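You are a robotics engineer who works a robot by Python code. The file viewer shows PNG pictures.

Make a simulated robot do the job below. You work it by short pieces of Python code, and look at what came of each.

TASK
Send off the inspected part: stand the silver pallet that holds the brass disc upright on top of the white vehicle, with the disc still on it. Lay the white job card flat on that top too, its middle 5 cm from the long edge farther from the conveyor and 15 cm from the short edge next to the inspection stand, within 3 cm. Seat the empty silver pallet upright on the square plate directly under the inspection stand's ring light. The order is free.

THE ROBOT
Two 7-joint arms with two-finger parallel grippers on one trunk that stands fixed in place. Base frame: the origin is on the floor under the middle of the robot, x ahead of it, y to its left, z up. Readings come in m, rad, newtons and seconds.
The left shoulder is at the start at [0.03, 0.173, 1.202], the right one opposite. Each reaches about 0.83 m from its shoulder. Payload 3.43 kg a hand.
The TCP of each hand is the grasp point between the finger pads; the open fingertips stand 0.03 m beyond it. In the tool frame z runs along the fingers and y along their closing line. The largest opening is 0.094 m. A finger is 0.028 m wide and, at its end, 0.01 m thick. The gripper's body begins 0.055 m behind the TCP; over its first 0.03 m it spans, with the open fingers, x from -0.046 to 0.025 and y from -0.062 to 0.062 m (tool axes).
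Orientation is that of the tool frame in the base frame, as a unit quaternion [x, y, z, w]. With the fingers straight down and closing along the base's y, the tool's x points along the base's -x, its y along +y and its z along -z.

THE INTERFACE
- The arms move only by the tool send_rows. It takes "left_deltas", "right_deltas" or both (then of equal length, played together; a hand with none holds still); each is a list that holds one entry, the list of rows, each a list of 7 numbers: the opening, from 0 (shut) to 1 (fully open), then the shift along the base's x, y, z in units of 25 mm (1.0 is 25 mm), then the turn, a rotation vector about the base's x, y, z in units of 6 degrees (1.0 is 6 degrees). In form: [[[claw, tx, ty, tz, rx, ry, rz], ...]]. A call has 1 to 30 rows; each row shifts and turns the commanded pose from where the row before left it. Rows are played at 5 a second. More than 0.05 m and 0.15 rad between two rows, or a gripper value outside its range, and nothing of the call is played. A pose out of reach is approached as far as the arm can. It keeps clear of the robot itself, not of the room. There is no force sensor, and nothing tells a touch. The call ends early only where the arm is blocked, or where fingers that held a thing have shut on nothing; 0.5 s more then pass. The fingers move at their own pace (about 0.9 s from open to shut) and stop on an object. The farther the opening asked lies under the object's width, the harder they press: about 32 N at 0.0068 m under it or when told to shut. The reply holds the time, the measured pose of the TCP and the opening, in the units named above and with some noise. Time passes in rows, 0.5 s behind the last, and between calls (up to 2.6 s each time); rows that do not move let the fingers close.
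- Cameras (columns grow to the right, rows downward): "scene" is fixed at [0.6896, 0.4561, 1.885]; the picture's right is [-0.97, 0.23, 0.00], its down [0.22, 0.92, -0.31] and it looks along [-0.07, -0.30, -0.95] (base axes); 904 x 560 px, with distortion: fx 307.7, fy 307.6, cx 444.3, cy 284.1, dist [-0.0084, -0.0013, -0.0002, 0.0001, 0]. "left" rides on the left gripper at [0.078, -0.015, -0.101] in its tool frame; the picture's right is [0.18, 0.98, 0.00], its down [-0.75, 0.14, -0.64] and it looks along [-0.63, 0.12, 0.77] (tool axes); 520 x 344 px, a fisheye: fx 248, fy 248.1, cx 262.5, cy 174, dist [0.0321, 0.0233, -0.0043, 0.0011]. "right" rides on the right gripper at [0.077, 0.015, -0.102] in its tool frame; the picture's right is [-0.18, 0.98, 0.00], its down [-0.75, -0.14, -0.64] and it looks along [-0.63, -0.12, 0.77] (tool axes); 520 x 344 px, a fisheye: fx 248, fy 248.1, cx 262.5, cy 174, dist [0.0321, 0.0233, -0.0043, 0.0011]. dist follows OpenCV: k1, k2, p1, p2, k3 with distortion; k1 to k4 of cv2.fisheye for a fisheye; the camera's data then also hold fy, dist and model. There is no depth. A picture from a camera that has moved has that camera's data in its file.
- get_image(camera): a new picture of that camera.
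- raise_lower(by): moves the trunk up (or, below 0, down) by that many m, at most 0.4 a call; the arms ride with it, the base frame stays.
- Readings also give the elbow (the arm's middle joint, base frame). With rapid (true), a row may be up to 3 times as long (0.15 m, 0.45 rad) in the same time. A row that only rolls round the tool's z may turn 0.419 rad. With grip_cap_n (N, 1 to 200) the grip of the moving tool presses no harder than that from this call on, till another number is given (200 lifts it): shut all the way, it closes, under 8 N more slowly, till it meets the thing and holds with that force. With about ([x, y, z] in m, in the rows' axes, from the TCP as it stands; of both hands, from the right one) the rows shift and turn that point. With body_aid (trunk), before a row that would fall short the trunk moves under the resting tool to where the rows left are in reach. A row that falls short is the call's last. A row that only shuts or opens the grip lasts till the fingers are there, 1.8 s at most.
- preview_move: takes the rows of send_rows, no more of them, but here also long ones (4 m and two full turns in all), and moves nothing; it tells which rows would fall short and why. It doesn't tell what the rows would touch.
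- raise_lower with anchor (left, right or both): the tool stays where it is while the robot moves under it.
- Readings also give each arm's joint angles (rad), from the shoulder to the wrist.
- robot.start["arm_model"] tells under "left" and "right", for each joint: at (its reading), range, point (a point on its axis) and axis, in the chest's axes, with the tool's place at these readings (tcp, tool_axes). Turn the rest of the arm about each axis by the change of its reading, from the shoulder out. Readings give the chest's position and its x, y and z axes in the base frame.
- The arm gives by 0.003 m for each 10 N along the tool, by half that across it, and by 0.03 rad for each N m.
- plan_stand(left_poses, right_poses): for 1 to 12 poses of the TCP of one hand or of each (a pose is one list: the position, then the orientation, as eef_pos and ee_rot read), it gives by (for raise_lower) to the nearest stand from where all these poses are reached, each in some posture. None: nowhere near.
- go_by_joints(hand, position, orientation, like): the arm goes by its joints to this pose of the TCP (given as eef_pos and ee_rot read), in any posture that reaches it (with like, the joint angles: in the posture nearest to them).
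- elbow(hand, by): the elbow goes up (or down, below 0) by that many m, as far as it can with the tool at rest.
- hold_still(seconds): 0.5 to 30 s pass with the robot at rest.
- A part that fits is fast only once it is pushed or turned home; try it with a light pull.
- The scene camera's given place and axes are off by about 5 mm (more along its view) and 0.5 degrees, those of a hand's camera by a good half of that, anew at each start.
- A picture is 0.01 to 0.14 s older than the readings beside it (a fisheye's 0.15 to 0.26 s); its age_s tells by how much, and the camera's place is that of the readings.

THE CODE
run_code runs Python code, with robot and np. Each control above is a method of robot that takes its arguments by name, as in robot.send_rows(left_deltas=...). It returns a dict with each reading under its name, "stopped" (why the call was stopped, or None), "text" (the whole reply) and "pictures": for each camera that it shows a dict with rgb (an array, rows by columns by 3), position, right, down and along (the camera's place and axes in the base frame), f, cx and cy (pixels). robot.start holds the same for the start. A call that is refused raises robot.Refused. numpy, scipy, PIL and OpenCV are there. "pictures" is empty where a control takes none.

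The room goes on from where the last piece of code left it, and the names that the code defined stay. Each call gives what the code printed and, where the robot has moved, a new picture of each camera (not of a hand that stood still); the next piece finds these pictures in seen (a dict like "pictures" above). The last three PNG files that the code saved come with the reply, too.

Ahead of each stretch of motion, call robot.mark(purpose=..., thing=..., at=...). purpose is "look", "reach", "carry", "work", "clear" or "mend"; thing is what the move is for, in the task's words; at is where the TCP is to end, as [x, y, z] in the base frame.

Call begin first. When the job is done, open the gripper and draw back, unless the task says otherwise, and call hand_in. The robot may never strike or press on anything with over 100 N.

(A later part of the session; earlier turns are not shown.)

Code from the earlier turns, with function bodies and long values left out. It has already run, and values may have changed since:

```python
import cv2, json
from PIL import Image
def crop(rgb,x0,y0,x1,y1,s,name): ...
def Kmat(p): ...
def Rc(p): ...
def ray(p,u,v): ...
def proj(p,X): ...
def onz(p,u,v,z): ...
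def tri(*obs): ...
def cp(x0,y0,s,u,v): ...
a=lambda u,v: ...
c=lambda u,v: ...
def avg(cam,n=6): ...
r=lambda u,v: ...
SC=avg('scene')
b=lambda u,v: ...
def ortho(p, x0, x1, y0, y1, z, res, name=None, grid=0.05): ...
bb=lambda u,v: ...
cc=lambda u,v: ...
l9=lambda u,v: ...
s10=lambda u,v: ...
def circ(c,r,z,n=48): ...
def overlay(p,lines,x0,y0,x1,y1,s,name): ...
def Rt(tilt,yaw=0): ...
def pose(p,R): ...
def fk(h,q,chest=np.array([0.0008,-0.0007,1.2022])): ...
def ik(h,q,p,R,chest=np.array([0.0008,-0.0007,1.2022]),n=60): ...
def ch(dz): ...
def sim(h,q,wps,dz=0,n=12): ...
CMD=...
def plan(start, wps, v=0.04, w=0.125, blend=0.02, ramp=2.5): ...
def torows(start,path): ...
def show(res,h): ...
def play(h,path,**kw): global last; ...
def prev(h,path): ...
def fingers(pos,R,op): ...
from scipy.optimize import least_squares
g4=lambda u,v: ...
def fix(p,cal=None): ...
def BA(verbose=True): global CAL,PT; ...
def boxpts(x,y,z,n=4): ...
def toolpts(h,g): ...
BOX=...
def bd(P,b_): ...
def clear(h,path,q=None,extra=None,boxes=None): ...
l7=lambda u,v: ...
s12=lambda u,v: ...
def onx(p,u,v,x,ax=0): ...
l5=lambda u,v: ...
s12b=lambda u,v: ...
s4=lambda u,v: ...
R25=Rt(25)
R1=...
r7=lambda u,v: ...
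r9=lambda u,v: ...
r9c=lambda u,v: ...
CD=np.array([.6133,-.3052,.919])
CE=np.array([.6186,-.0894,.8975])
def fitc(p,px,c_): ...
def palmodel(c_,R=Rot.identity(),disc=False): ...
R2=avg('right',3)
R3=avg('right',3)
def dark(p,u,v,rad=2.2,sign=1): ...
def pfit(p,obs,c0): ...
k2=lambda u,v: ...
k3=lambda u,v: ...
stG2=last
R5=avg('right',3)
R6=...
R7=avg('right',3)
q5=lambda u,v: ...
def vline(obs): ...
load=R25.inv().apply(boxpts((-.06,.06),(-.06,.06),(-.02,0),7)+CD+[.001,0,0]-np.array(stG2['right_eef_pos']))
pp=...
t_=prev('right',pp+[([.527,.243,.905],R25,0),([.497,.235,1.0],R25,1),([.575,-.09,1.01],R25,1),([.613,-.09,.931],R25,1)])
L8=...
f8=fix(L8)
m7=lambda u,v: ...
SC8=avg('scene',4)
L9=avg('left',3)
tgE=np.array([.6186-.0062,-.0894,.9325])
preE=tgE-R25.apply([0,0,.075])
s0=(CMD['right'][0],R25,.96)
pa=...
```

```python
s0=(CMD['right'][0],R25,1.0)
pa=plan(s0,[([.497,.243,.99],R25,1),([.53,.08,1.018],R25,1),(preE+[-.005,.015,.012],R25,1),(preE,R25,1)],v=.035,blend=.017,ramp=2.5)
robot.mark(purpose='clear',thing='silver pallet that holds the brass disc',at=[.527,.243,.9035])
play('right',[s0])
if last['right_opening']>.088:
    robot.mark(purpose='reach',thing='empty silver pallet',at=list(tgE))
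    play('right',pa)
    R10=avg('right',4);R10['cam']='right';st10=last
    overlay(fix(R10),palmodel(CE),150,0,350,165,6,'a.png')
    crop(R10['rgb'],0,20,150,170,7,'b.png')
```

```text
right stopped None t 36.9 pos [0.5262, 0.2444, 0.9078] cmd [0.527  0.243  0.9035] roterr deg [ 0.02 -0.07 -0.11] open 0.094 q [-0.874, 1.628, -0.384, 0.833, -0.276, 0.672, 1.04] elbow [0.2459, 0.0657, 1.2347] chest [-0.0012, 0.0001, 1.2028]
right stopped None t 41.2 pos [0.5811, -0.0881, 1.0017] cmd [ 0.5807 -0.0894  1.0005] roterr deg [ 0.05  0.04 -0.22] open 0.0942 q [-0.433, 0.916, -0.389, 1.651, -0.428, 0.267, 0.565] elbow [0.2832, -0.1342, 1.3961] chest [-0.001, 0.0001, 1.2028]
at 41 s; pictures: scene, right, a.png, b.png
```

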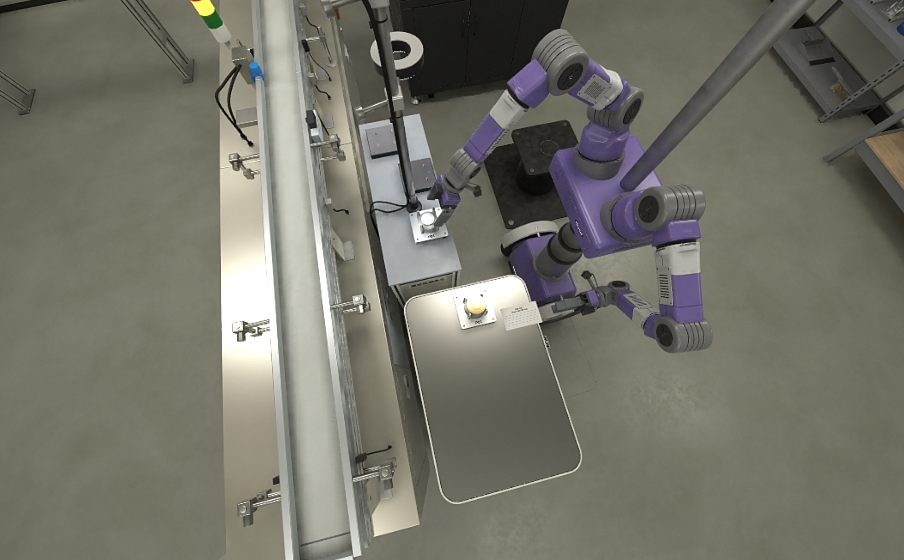

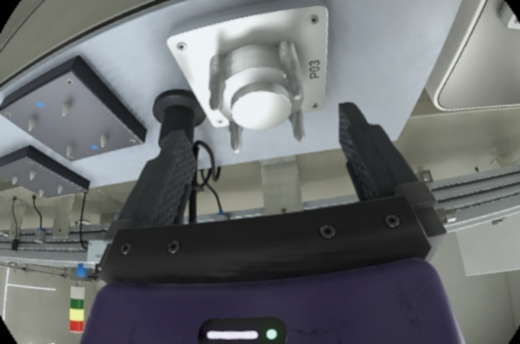

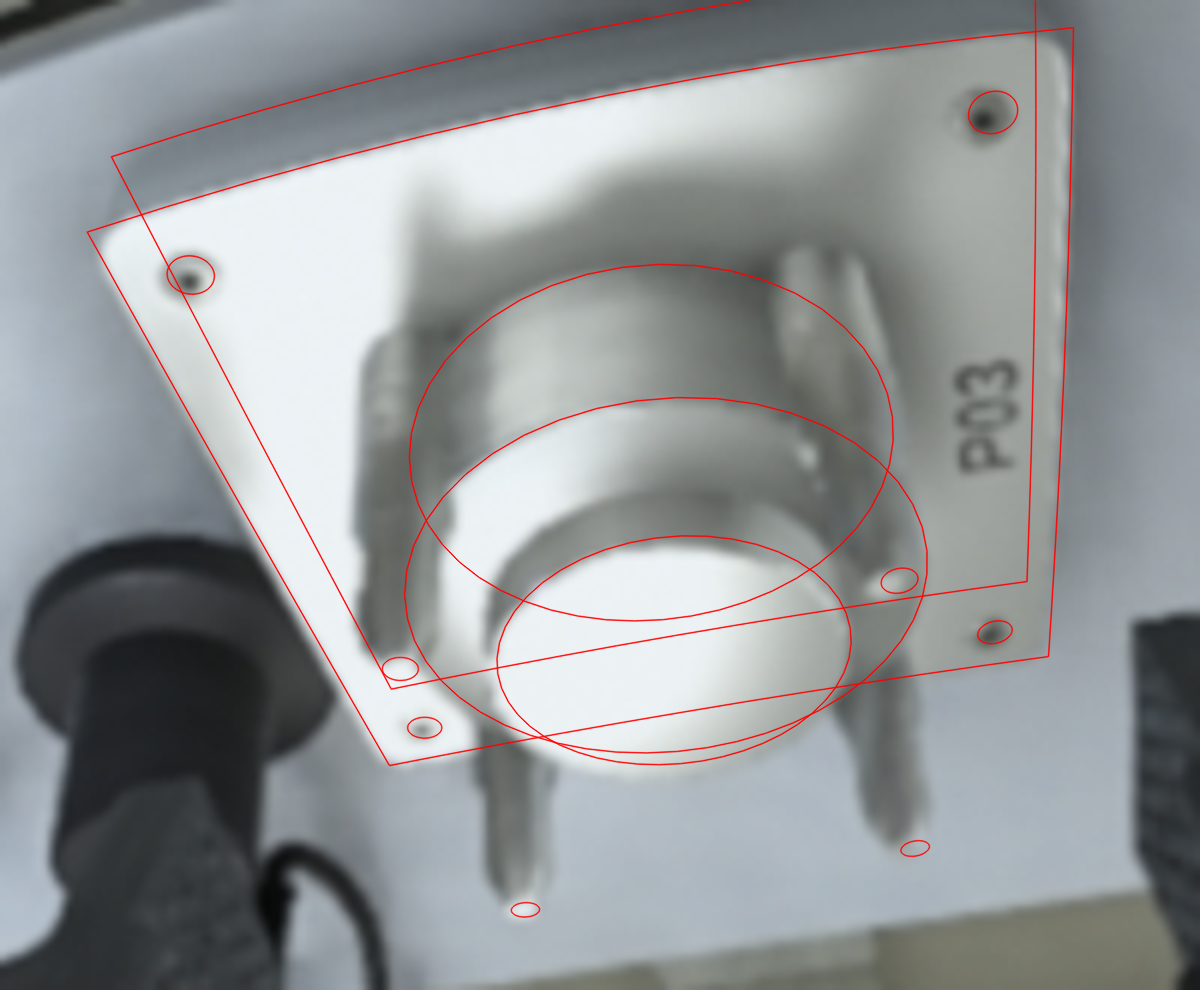

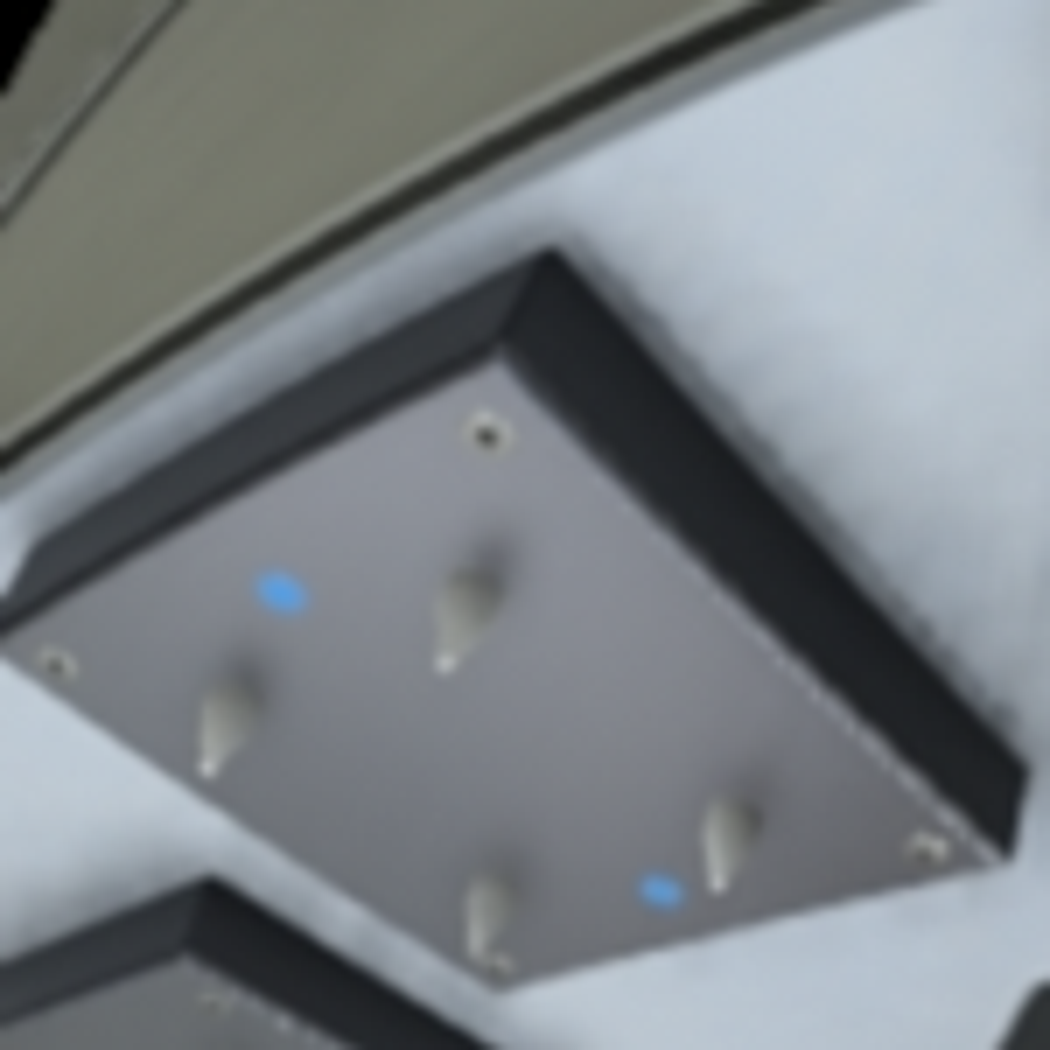

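```python
n7=lambda u,v:cp(0,20,7,u,v);n6=lambda u,v:cp(150,0,6,u,v);f10=fix(R10)
o10={'nm':dark(R10,*n6(189,281)),'np':dark(R10,*n6(984,120)),'fp':dark(R10,*n6(989,635)),'fm':dark(R10,*n6(422,730),1.6)}
x10=pfit(R10,o10,CE)
print(np.array([onz(f10,*o10[k],.8975) for k in o10]))
T=np.array([onz(f10,*n7(*q),.9145) for q in [(208,768),(445,663),(718,886),(478,957)]]);print(T,T.mean(0))
B=np.array([onz(f10,*n7(*q),.900) for q in [(281,592),(661,891)]]);print(B,B.mean(0))
B=np.array([onz(f10,*n7(*q),.900) for q in [(57,665),(487,436),(928,851),(495,966)]]);print(B,B.mean(0))
print('R7',onz(fix(R7),*k2(553,27),.9),onz(fix(R7),*k2(194,86),.9))
tgE=np.array([.6128,-.0902,.9318])
robot.mark(purpose='reach',thing='empty silver pallet',at=list(tgE))
pp=plan(CMD['right'],[(tgE,R25,.95)],v=.018,ramp=2.5)+[(tgE,R25,0.0)]
play('right',pp);stG3=last
R11=avg('right',3);R11['cam']='right'
crop(R11['rgb'],100,0,430,260,4,'a.png')
```

```text
[ 0.62   -0.0904  0.8969] [ 0.22 -0.08  0.13] [-0.   0.   0.1 -0.1 -0.2  0.1  0.1 -0. ]
[[ 0.5696 -0.1401  0.8975]
 [ 0.5696 -0.0406  0.8975]
 [ 0.6694 -0.0402  0.8975]
 [ 0.6693 -0.1402  0.8975]]
[[ 0.5822 -0.3331  0.9145]
 [ 0.582  -0.2725  0.9145]
 [ 0.6441 -0.2735  0.9145]
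 [ 0.6449 -0.3353  0.9145]] [ 0.6133 -0.3036  0.9145]
[[ 0.5692 -0.3047  0.9   ]
 [ 0.6587 -0.3053  0.9   ]] [ 0.614 -0.305  0.9  ]
[[ 0.5615 -0.3601  0.9   ]
 [ 0.5614 -0.2496  0.9   ]
 [ 0.6668 -0.2495  0.9   ]
 [ 0.6666 -0.3608  0.9   ]] [ 0.6141 -0.305   0.9   ]
R7 [ 0.5665 -0.3066  0.9   ] [ 0.5588 -0.3632  0.9   ]
right stopped None t 43.8 pos [0.6142, -0.089, 0.9318] cmd [ 0.6128 -0.0902  0.9318] roterr deg [-0.06  0.29 -0.25] open 0.0716 q [-0.326, 1.126, -0.351, 1.449, -0.415, 0.239, 0.543] elbow [0.3211, -0.1298, 1.3338] chest [-0.001, 0.0001, 1.2028]
at 44 s; pictures: scene, right, a.png
```

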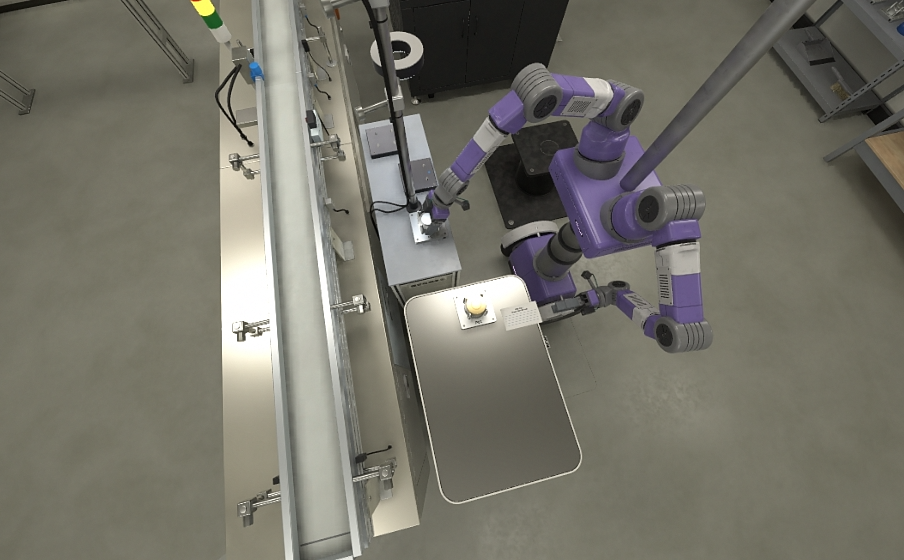

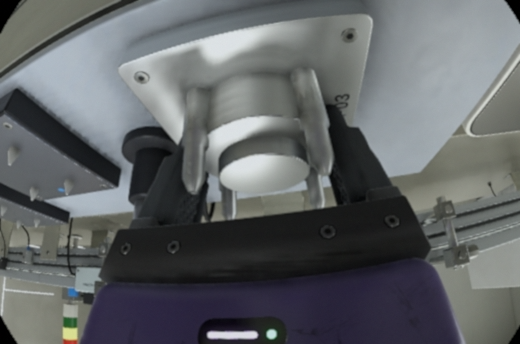

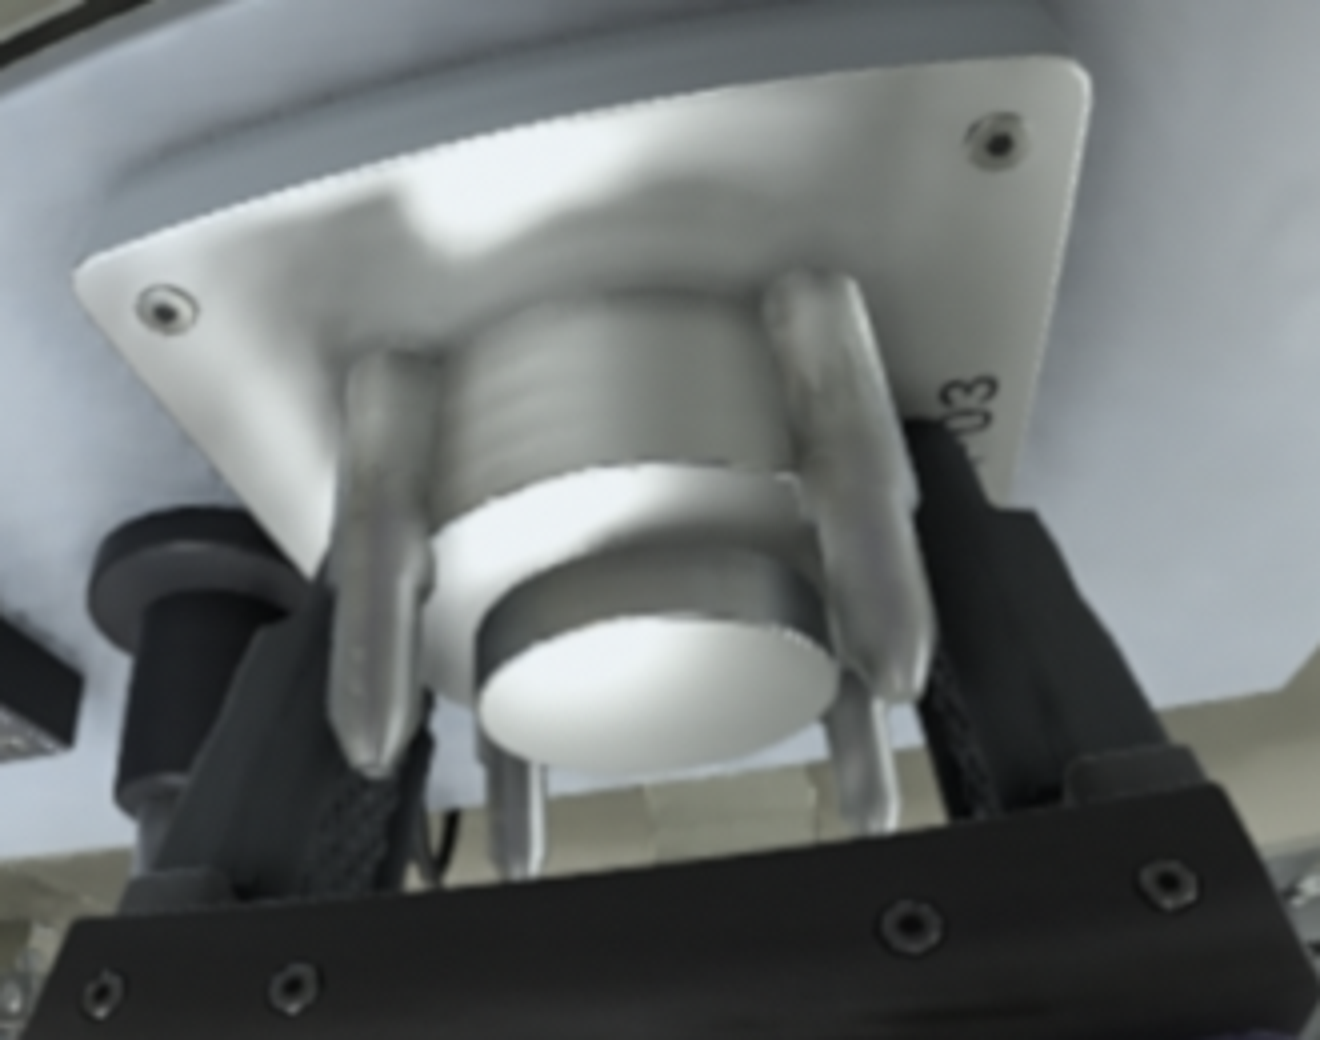

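```python
def scr(p): return np.array([dark(p,*k2(166,313)),dark(p,*k2(998,144))]).ravel()
def same(p,q):
    out=[]
    for u,v in [(141,78),(349,36)]:
        A=p['rgb'][v-9:v+10,u-9:u+10].mean(2).ravel();B=q['rgb'][v-9:v+10,u-9:u+10].mean(2).ravel();out.append(np.corrcoef(A,B)[0,1])
    return min(out)
robot.mark(purpose='carry',thing='empty silver pallet',at=[.608,-.3055,.953])
load=R25.inv().apply(boxpts((-.06,.06),(-.06,.06),(-.02,0),9)+CE-np.array(stG3['right_eef_pos']))
BOX['ppins']=([.575,-.343,.87],[.652,-.268,.915]);BOX['plate']=([.549,-.373,.87],[.679,-.238,.9])
p1=plan(CMD['right'],[([.607,-.089,.953],R25,0)],v=.01,ramp=2)
p2=plan(p1[-1],[([.553,-.098,.982],R25,0),([.551,-.297,.992],R25,0),([.603,-.3052,.987],R25,0),([.607,-.3052,.976],R25,0)],v=.025,blend=.016,ramp=3)
t_=prev('right',p1+p2);print(len(p2),t_)
clear('right',p1+p2,np.array(last['right_joint angles']),load,['post','ring','ppins','plate'])
if t_.startswith('every'):
    play('right',p1)
    R12=avg('right',1);print(scr(R11),scr(R12),same(R11,R12))
    if same(R11,R12)>.8 and np.abs(scr(R11)-scr(R12)).max()<1.2:
        play('right',p2);st13=last
        R13=avg('right',3);R13['cam']='right';print(scr(R13))
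        crop(R13['rgb'],100,0,430,260,4,'a.png')
```

```text
16 every row is in reach
{'post': (0.015, 'load', 7), 'ring': (0.071, 'wrist', 18), 'ppins': (0.0067, 'load', 20), 'plate': (0.0217, 'load', 20)} [ 0.26  0.86 -0.02  1.47 -0.54  0.34  0.12]
right stopped None t 45.3 pos [0.6065, -0.0906, 0.9521] cmd [ 0.607 -0.089  0.953] roterr deg [-0.09  0.29 -0.14] open 0.0716 q [-0.351, 1.068, -0.354, 1.497, -0.414, 0.258, 0.539] elbow [0.3166, -0.1308, 1.3526] chest [0.0018, -0.0001, 1.2007]
[140.7353  78.1291 349.3519  36.0272] [140.9076  77.8802 349.332   35.7288] 0.9878488600566419
right stopped None t 49.0 pos [0.608, -0.3058, 0.9759] cmd [ 0.607  -0.3052  0.976 ] roterr deg [ 0.05  0.04 -0.22] open 0.0716 q [0.267, 0.855, -0.005, 1.464, -0.564, 0.349, 0.14] elbow [0.2859, -0.3025, 1.3514] chest [0.0017, -0.0004, 1.2008]
[140.808   77.6201 349.3078  35.8322]
at 49 s; pictures: scene, right, a.png
```

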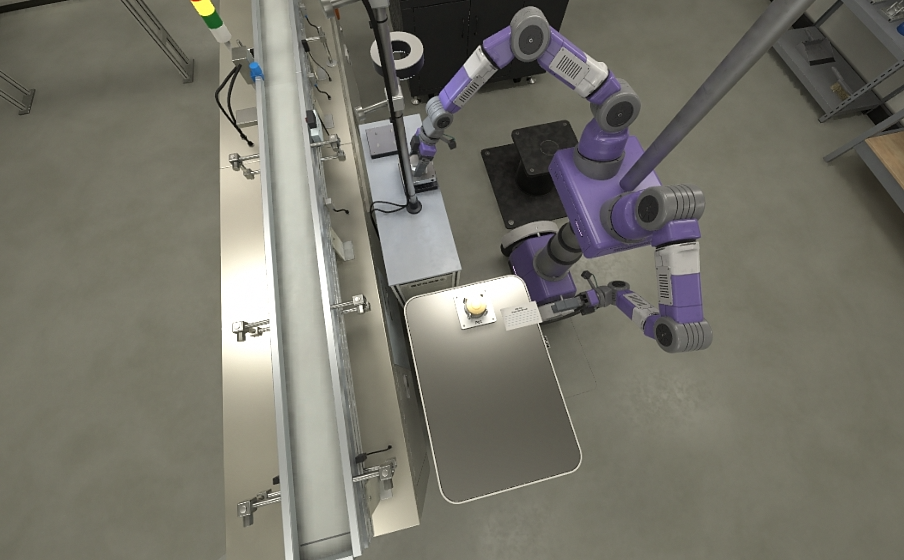

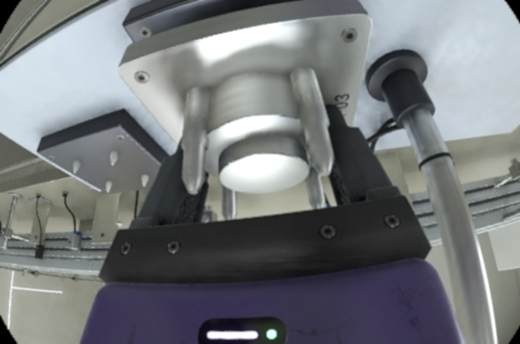

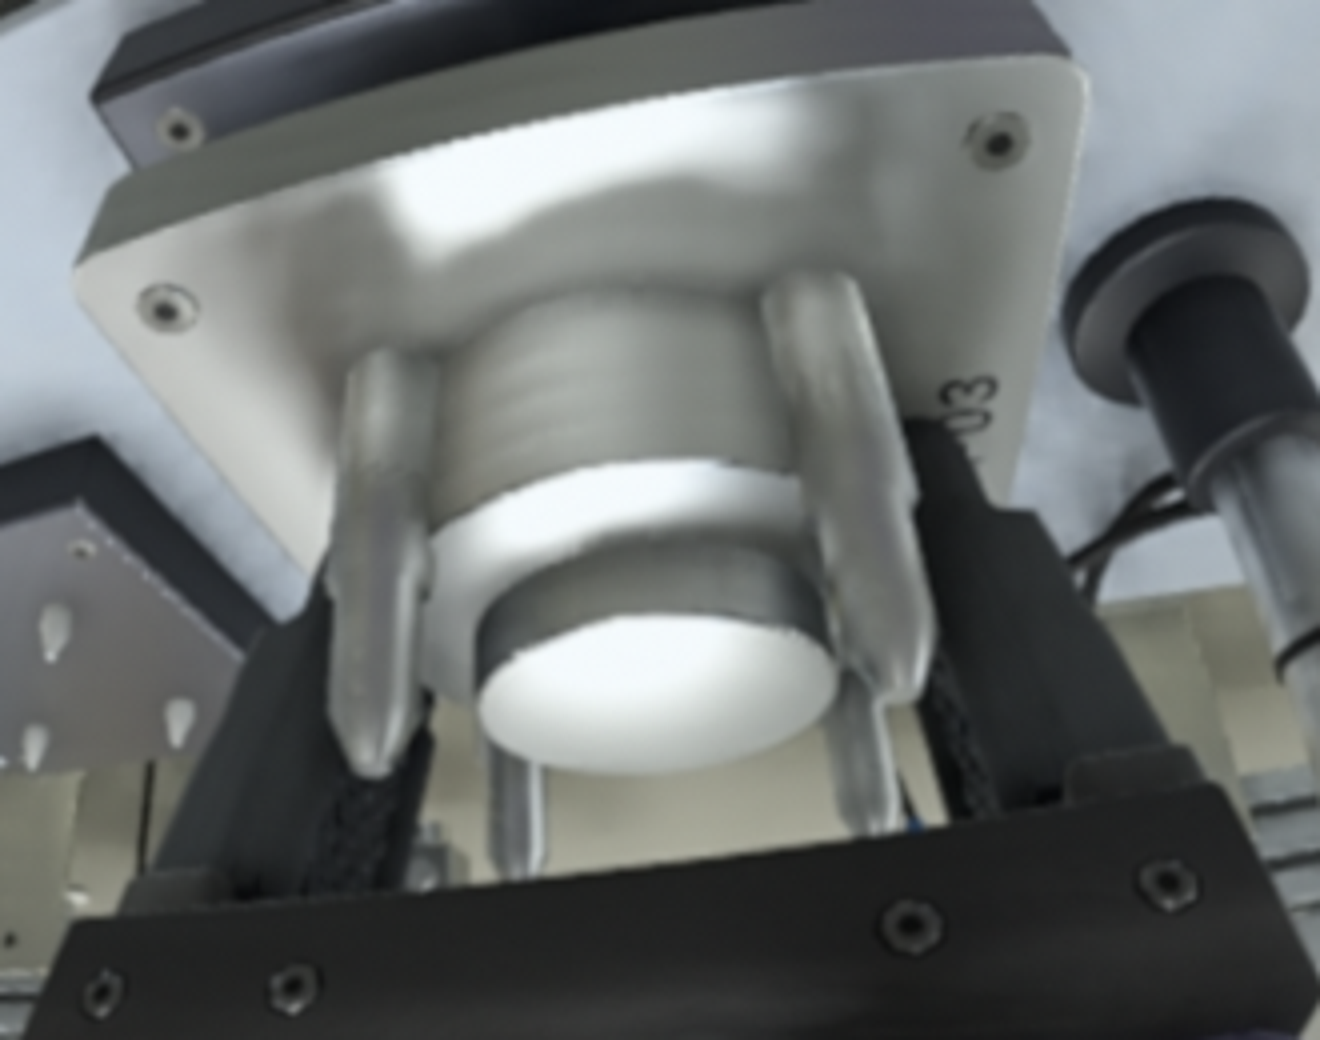

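```python
def rel(p,nm,np_,corner,pscrew=None):
    f_=fix(p);nm=dark(p,*nm);np_=dark(p,*np_)
    z=least_squares(lambda z:np.linalg.norm(onz(f_,*nm,z[0])-onz(f_,*np_,z[0]))-.1,[.92]).x[0]
    A=onz(f_,*nm,z);B=onz(f_,*np_,z);Cn=onz(f_,*corner,.9)
    print('mid',(A+B)/2,'yaw %.2f'%np.degrees(-(B-A)[0]/.1),'corner',Cn,'rel',(A+B)/2-Cn,'' if pscrew is None else (A+B)/2-onz(f_,*dark(p,*pscrew),.9))
rel(R1,r7(187,328),r7(1067,155),r7(42,197))
rel(R2,k2(186,316),k2(988,156),k2(67,190))
rel(R3,k3(200,159),k3(863,19),k3(93,60))
rel(R5,k2(166,316),k2(1000,148),k2(41,183))
rel(R6,k2(166,316),k2(1000,148),k2(59,146))
rel(R7,k2(166,316),k2(1000,148),k2(109,53),k2(194,86))
rel(R13,k2(166,312),k2(1000,144),k2(90,98),k2(179,131))
ims=[cv2.resize(p['rgb'][y:y+50,100:160],None,fx=7,fy=7,interpolation=cv2.INTER_CUBIC) for p,y in [(R2,22),(R5,22),(R13,0)]]
Image.fromarray(np.concatenate(ims,1)).save('a.png')
```

```text
mid [ 0.563  -0.3051  0.9199] yaw -0.20 corner [ 0.5507 -0.3717  0.9   ] rel [0.0123 0.0666 0.0199] 
mid [ 0.5613 -0.3053  0.9203] yaw -0.24 corner [ 0.5482 -0.3723  0.9   ] rel [0.0131 0.067  0.0203] 
mid [ 0.5641 -0.3058  0.9196] yaw -0.30 corner [ 0.5498 -0.3728  0.9   ] rel [0.0143 0.0671 0.0196] 
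mid [ 0.564  -0.3052  0.9192] yaw -0.16 corner [ 0.5496 -0.3716  0.9   ] rel [0.0144 0.0664 0.0192] 
mid [ 0.5639 -0.3057  0.93  ] yaw -0.27 corner [ 0.5503 -0.3738  0.9   ] rel [0.0136 0.0681 0.03  ] 
mid [ 0.5626 -0.3061  0.9541] yaw -0.20 corner [ 0.5481 -0.373   0.9   ] rel [0.0145 0.0669 0.0541] [0.0038 0.0571 0.0541]
mid [ 0.5626 -0.3041  0.9416] yaw -0.10 corner [ 0.5498 -0.3713  0.9   ] rel [0.0128 0.0671 0.0416] [0.0021 0.0573 0.0416]
at 49 s; pictures: a.png
```

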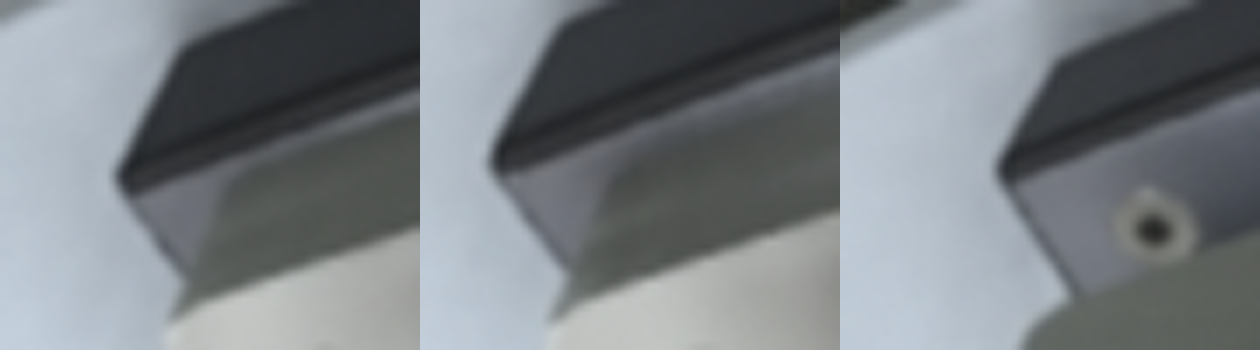

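```python
robot.mark(purpose='carry',thing='empty silver pallet',at=[.607,-.3054,.951])
play('right',plan(CMD['right'],[([.607,-.3054,.951],R25,0)],v=.005,ramp=2));st14=last
R14=avg('right',3);R14['cam']='right';print(scr(R14))
crop(R14['rgb'],100,0,430,260,4,'a.png')
```

```text
right stopped None t 50.5 pos [0.6086, -0.3055, 0.954] cmd [ 0.607  -0.3054  0.951 ] roterr deg [ 0.   -0.07  0.  ] open 0.0716 q [0.274, 0.906, -0.021, 1.447, -0.569, 0.309, 0.141] elbow [0.2959, -0.3057, 1.3349] chest [0.0014, -0.0002, 1.2009]
[140.6801  78.1033 349.5022  36.1312]
at 51 s; pictures: scene, right, a.png
```

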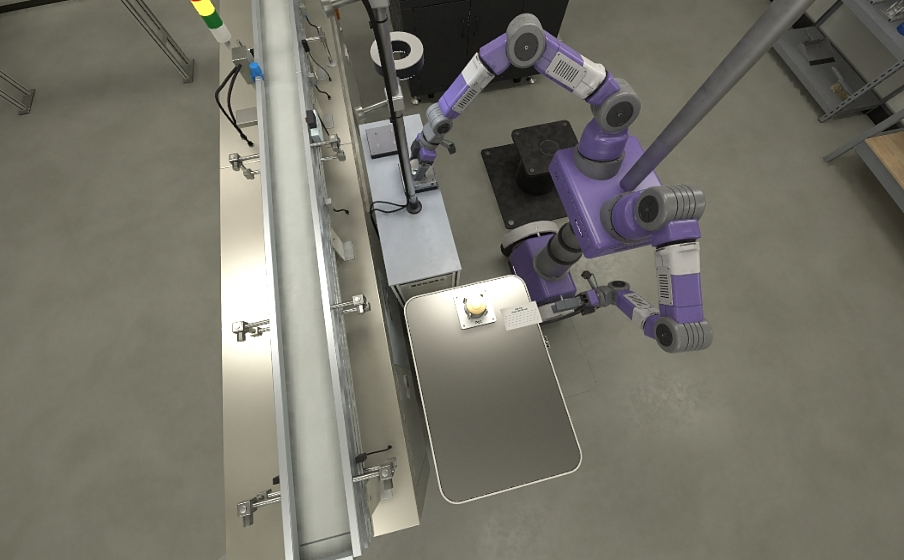

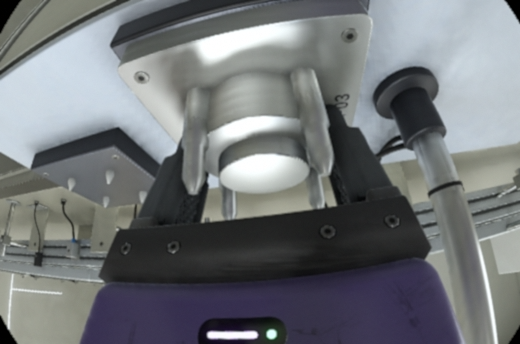

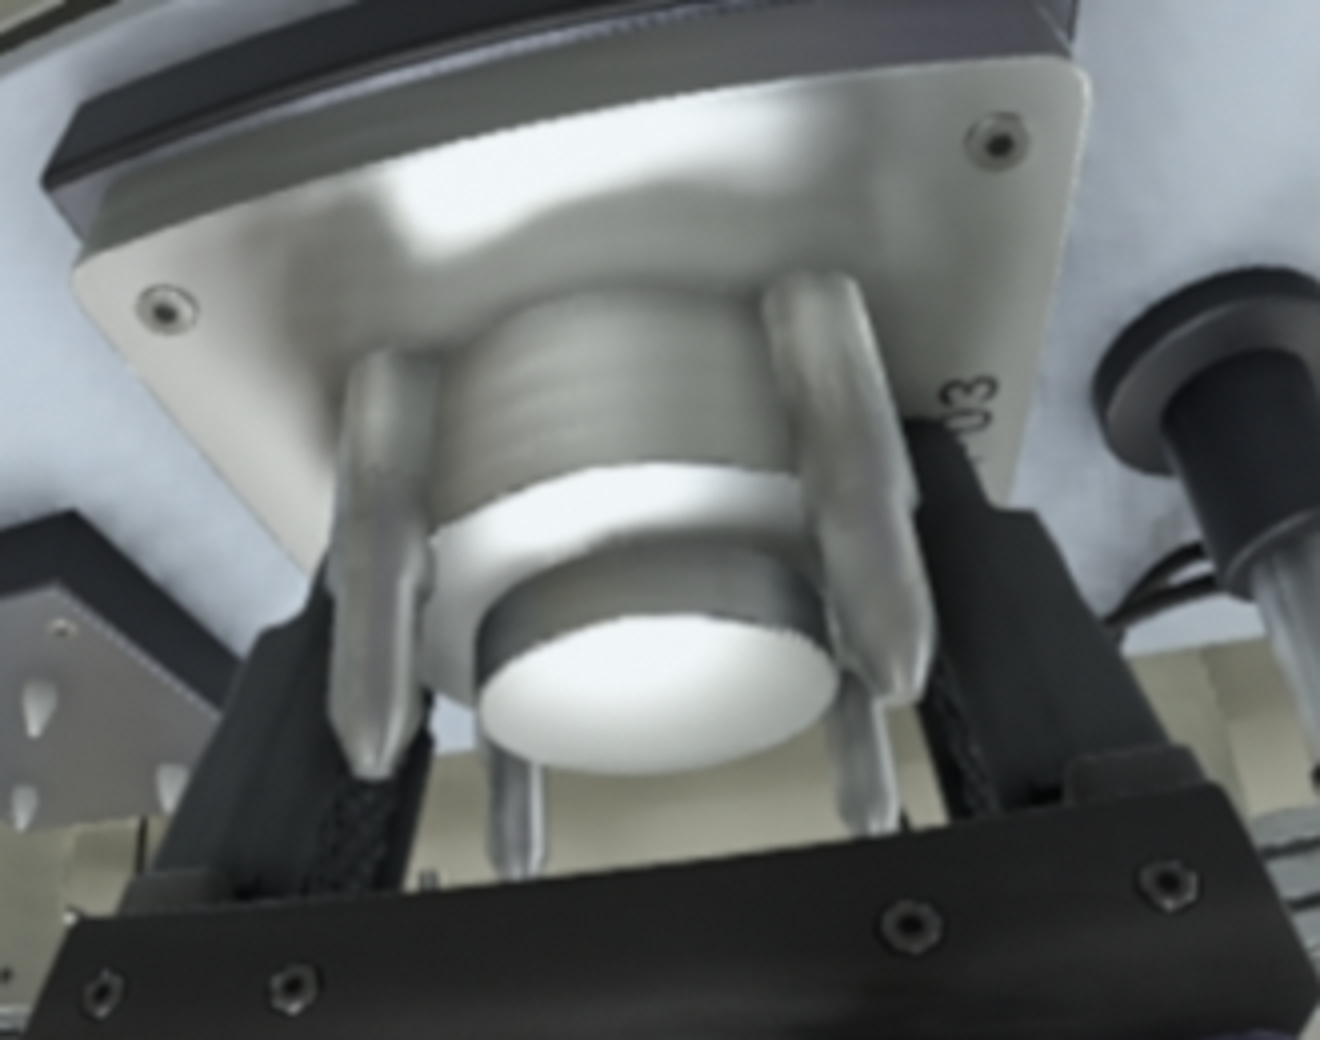

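```python
rel(R14,k2(166,313),k2(998,144),k2(41,183))
s0=(CMD['right'][0],R25,1.0)
pa=plan(s0,[([.572,-.3054,1.028],R25,1),([.49,-.31,1.06],R25,1)],v=.03,blend=.02,ramp=2.5)
t_=prev('right',[s0]+pa);print(t_)
robot.mark(purpose='clear',thing='empty silver pallet',at=[.49,-.31,1.06])
play('right',[s0])
if last['right_opening']>.088 and t_.startswith('every'):
    play('right',pa)
    R15=avg('right',4);R15['cam']='right'
    overlay(fix(R15),palmodel(CD),170,20,350,170,6,'a.png')
    SC9=avg('scene',5);SC9['cam']='scene'
    crop(SC9['rgb'],390,135,560,345,6,'b.png')
    ortho(fix(SC9),.28,.65,.12,.42,.857,.0004,'c.png',.05)
```

```text
mid [ 0.565  -0.3059  0.9195] yaw -0.06 corner [ 0.5515 -0.3729  0.9   ] rel [0.0135 0.067  0.0195] 
every row is in reach
right stopped None t 51.5 pos [0.6076, -0.3039, 0.9538] cmd [ 0.607  -0.3054  0.951 ] roterr deg [ 0.02 -0.29 -0.11] open 0.094 q [0.272, 0.908, -0.024, 1.45, -0.569, 0.302, 0.145] elbow [0.2925, -0.3037, 1.3369] chest [-0.0002, 0.0003, 1.2016]
right stopped None t 53.7 pos [0.4906, -0.3105, 1.0625] cmd [ 0.49 -0.31  1.06] roterr deg [ 0.02 -0.18 -0.11] open 0.0941 q [0.236, 0.407, -0.072, 1.981, -0.579, 0.269, 0.152] elbow [0.1841, -0.3085, 1.4533] chest [-0.0, 0.0001, 1.2016]
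at 54 s; pictures: scene, right, a.png, b.png, c.png
```

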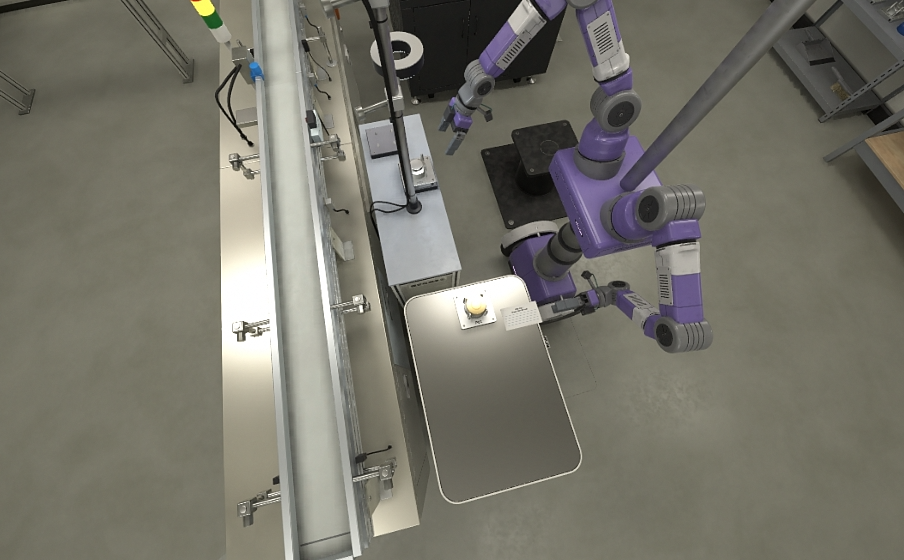

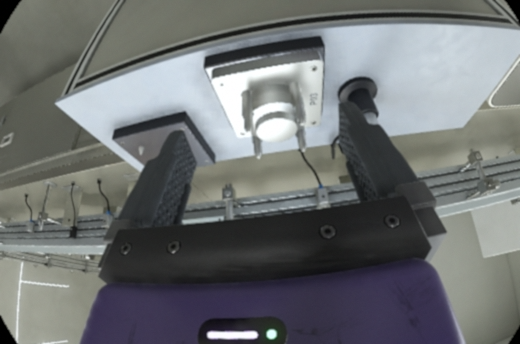

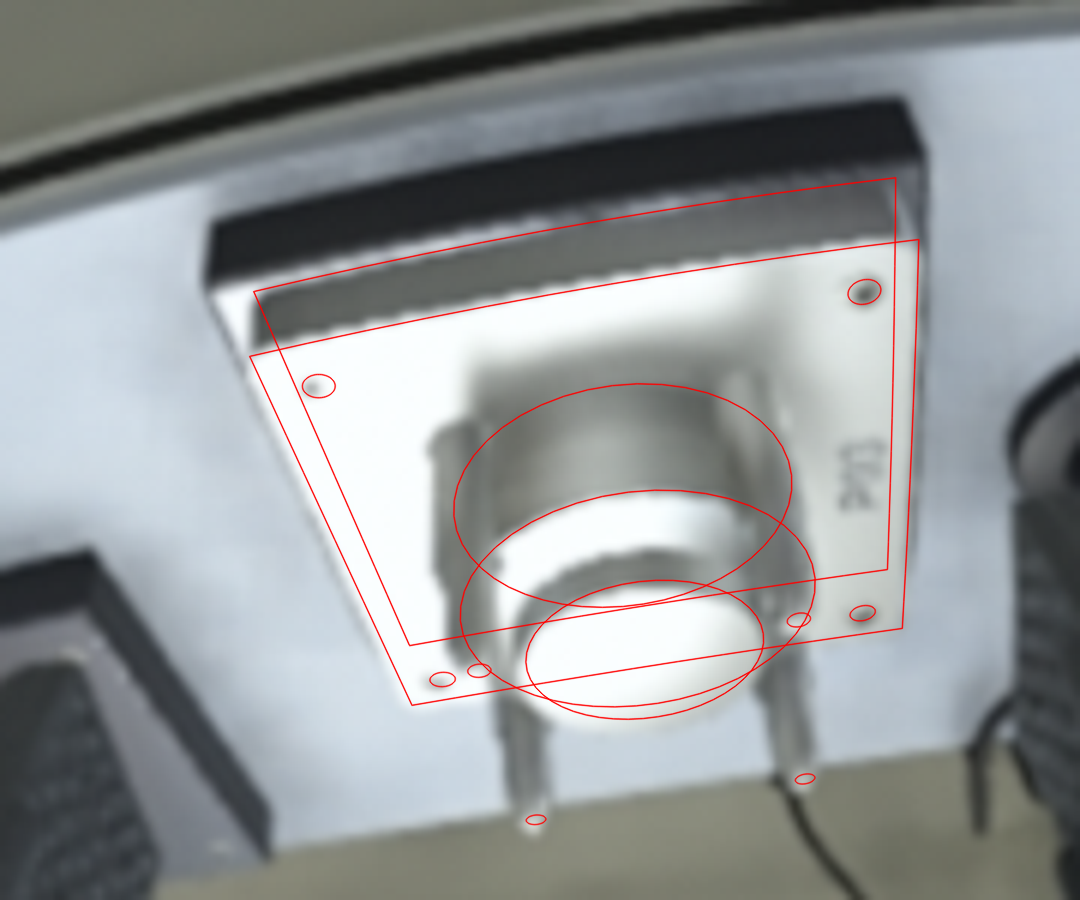

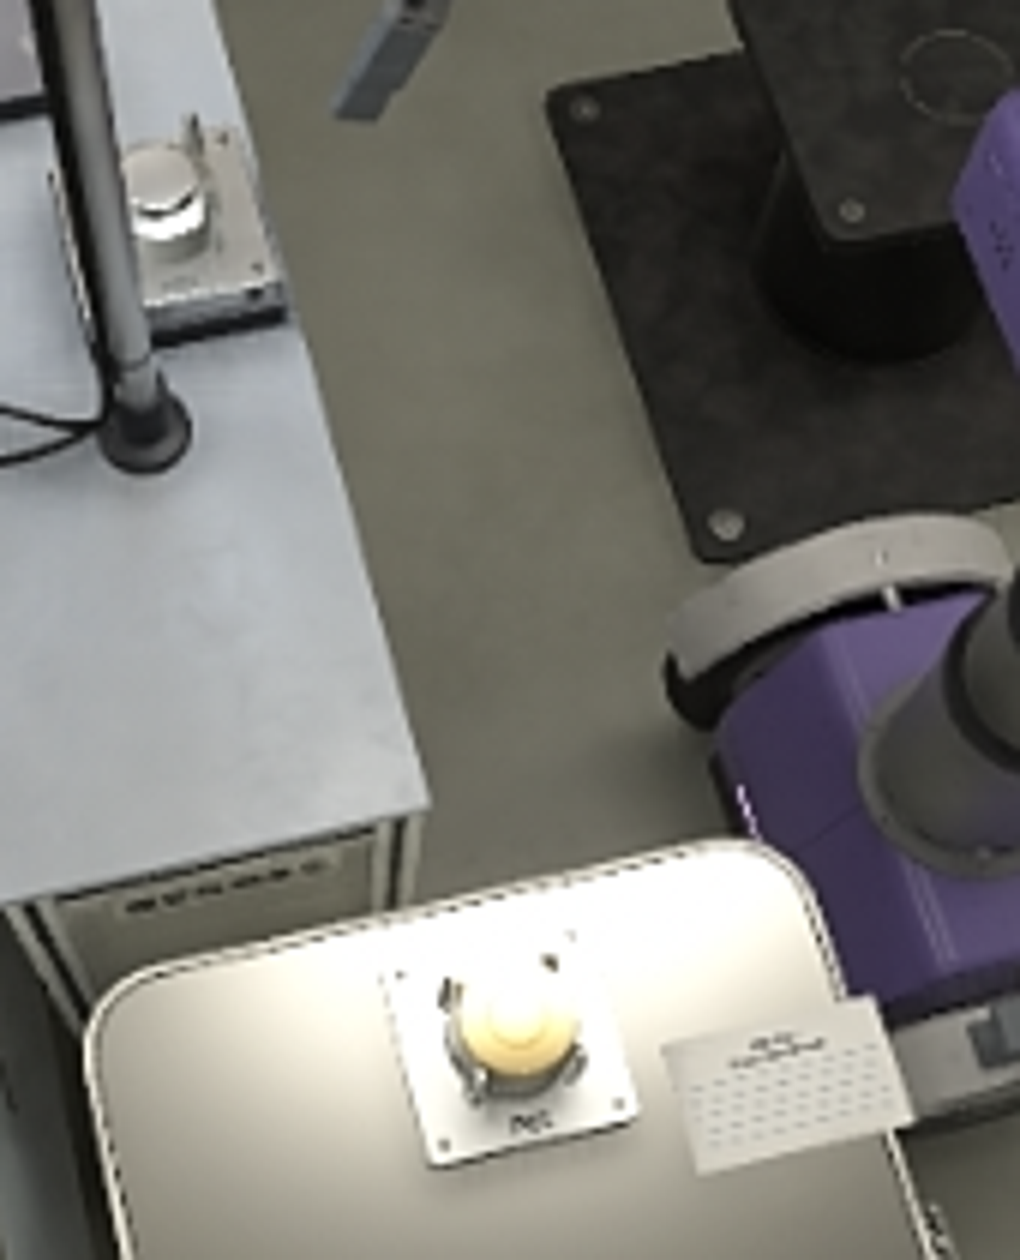

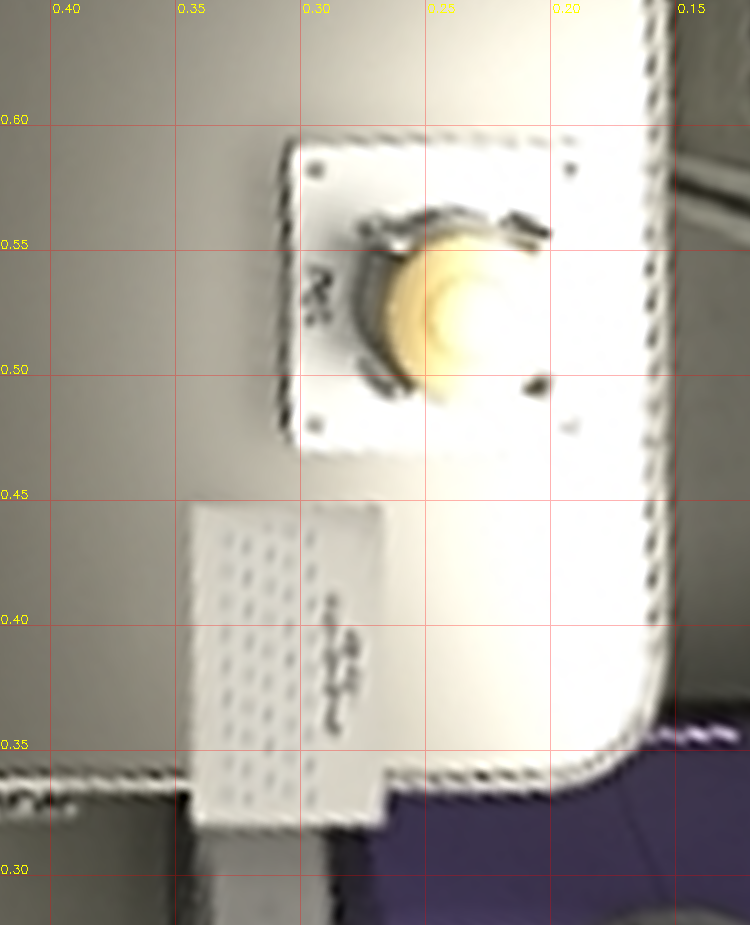

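```python
r_=robot.hold_still(seconds=2.0)
SC10=avg('scene',4)
d_=np.abs(SC10['rgb'].astype(float)-SC9['rgb']).max(2);print(d_[150:195,400:440].max(),d_[290:335,450:540].max(),d_[0:40,190:230].max())
```

```text
22.0 6.0 112.0
at 56 s; pictures: scene
```

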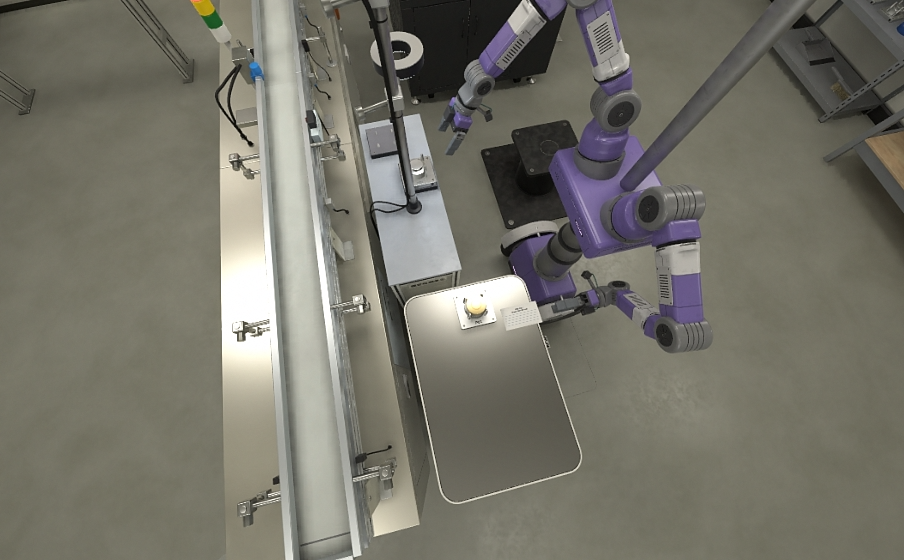

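```python
Image.fromarray(np.concatenate([cv2.resize(p['rgb'][0:50,180:235],None,fx=7,fy=7,interpolation=cv2.INTER_CUBIC) for p in (SC,SC9,SC10)],1)).save('a.png')
Image.fromarray(np.concatenate([cv2.resize(p['rgb'][25:215,360:450],None,fx=5,fy=5,interpolation=cv2.INTER_CUBIC) for p in (SC,SC9,SC10)],1)).save('b.png')
print([p['rgb'][0,193:198].mean(0) for p in (SC,SC9,SC10)])
R16=avg('right',3);R16['cam']='right'
overlay(fix(R16),palmodel(CD),170,20,350,170,6,'c.png')
```

```text
[array([168.2,  47. ,  15. ]), array([157.2,  45.6,   0. ]), array([250.2, 136.4,  93.6])]
at 56 s; pictures: a.png, b.png, c.png
```

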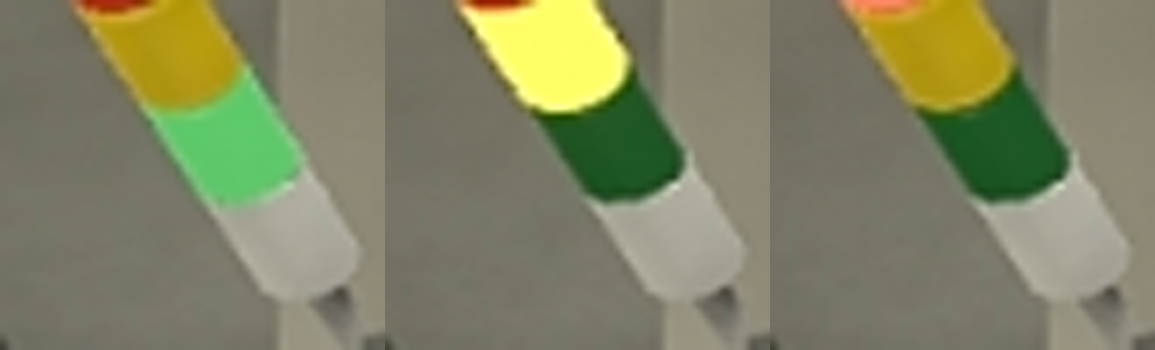

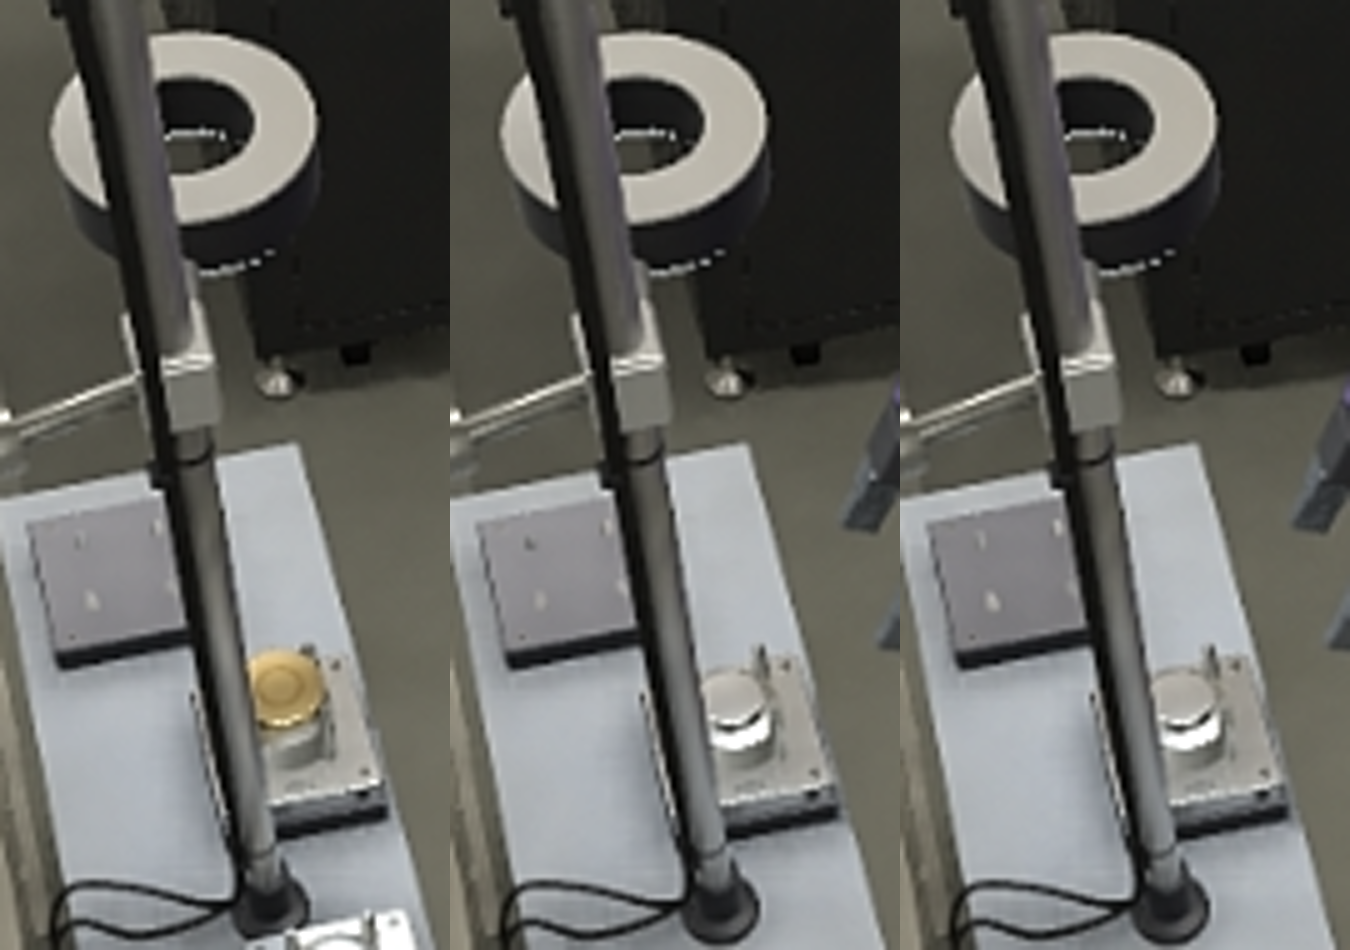

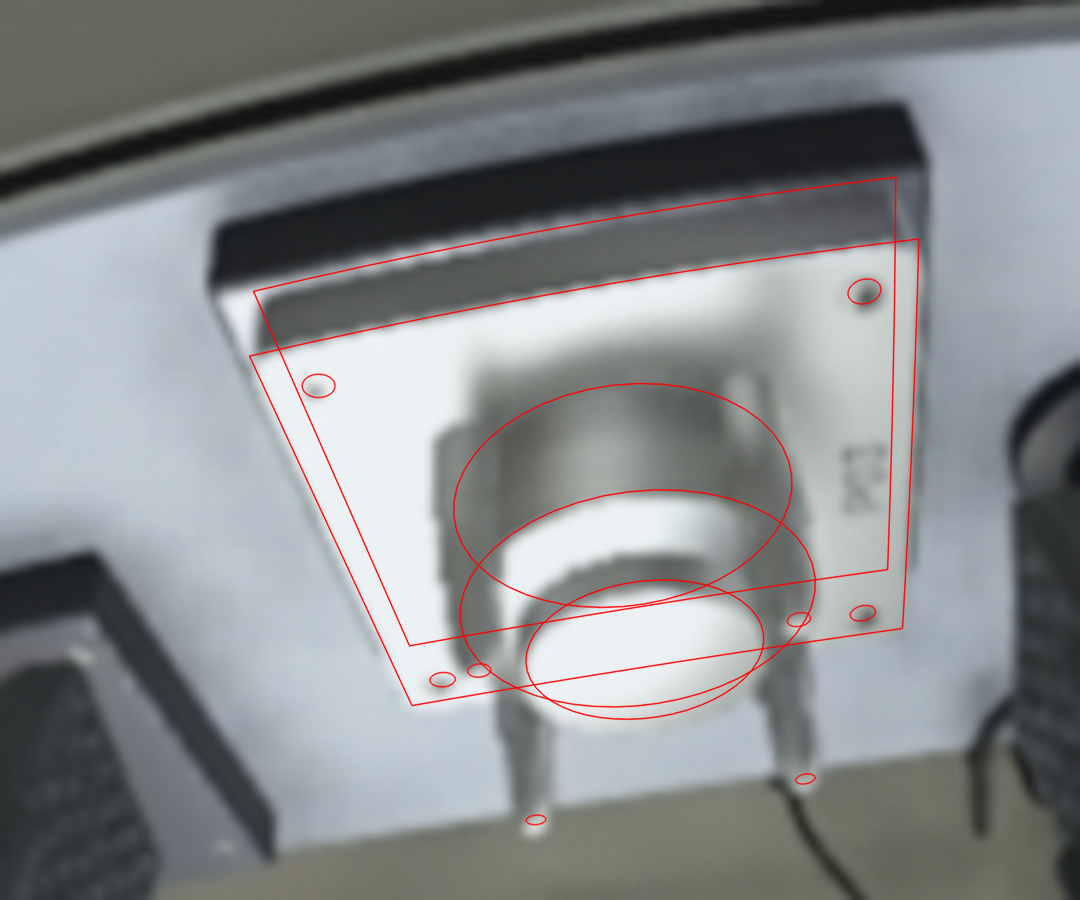

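Request:
hand_in()

```text
Handed in.
```

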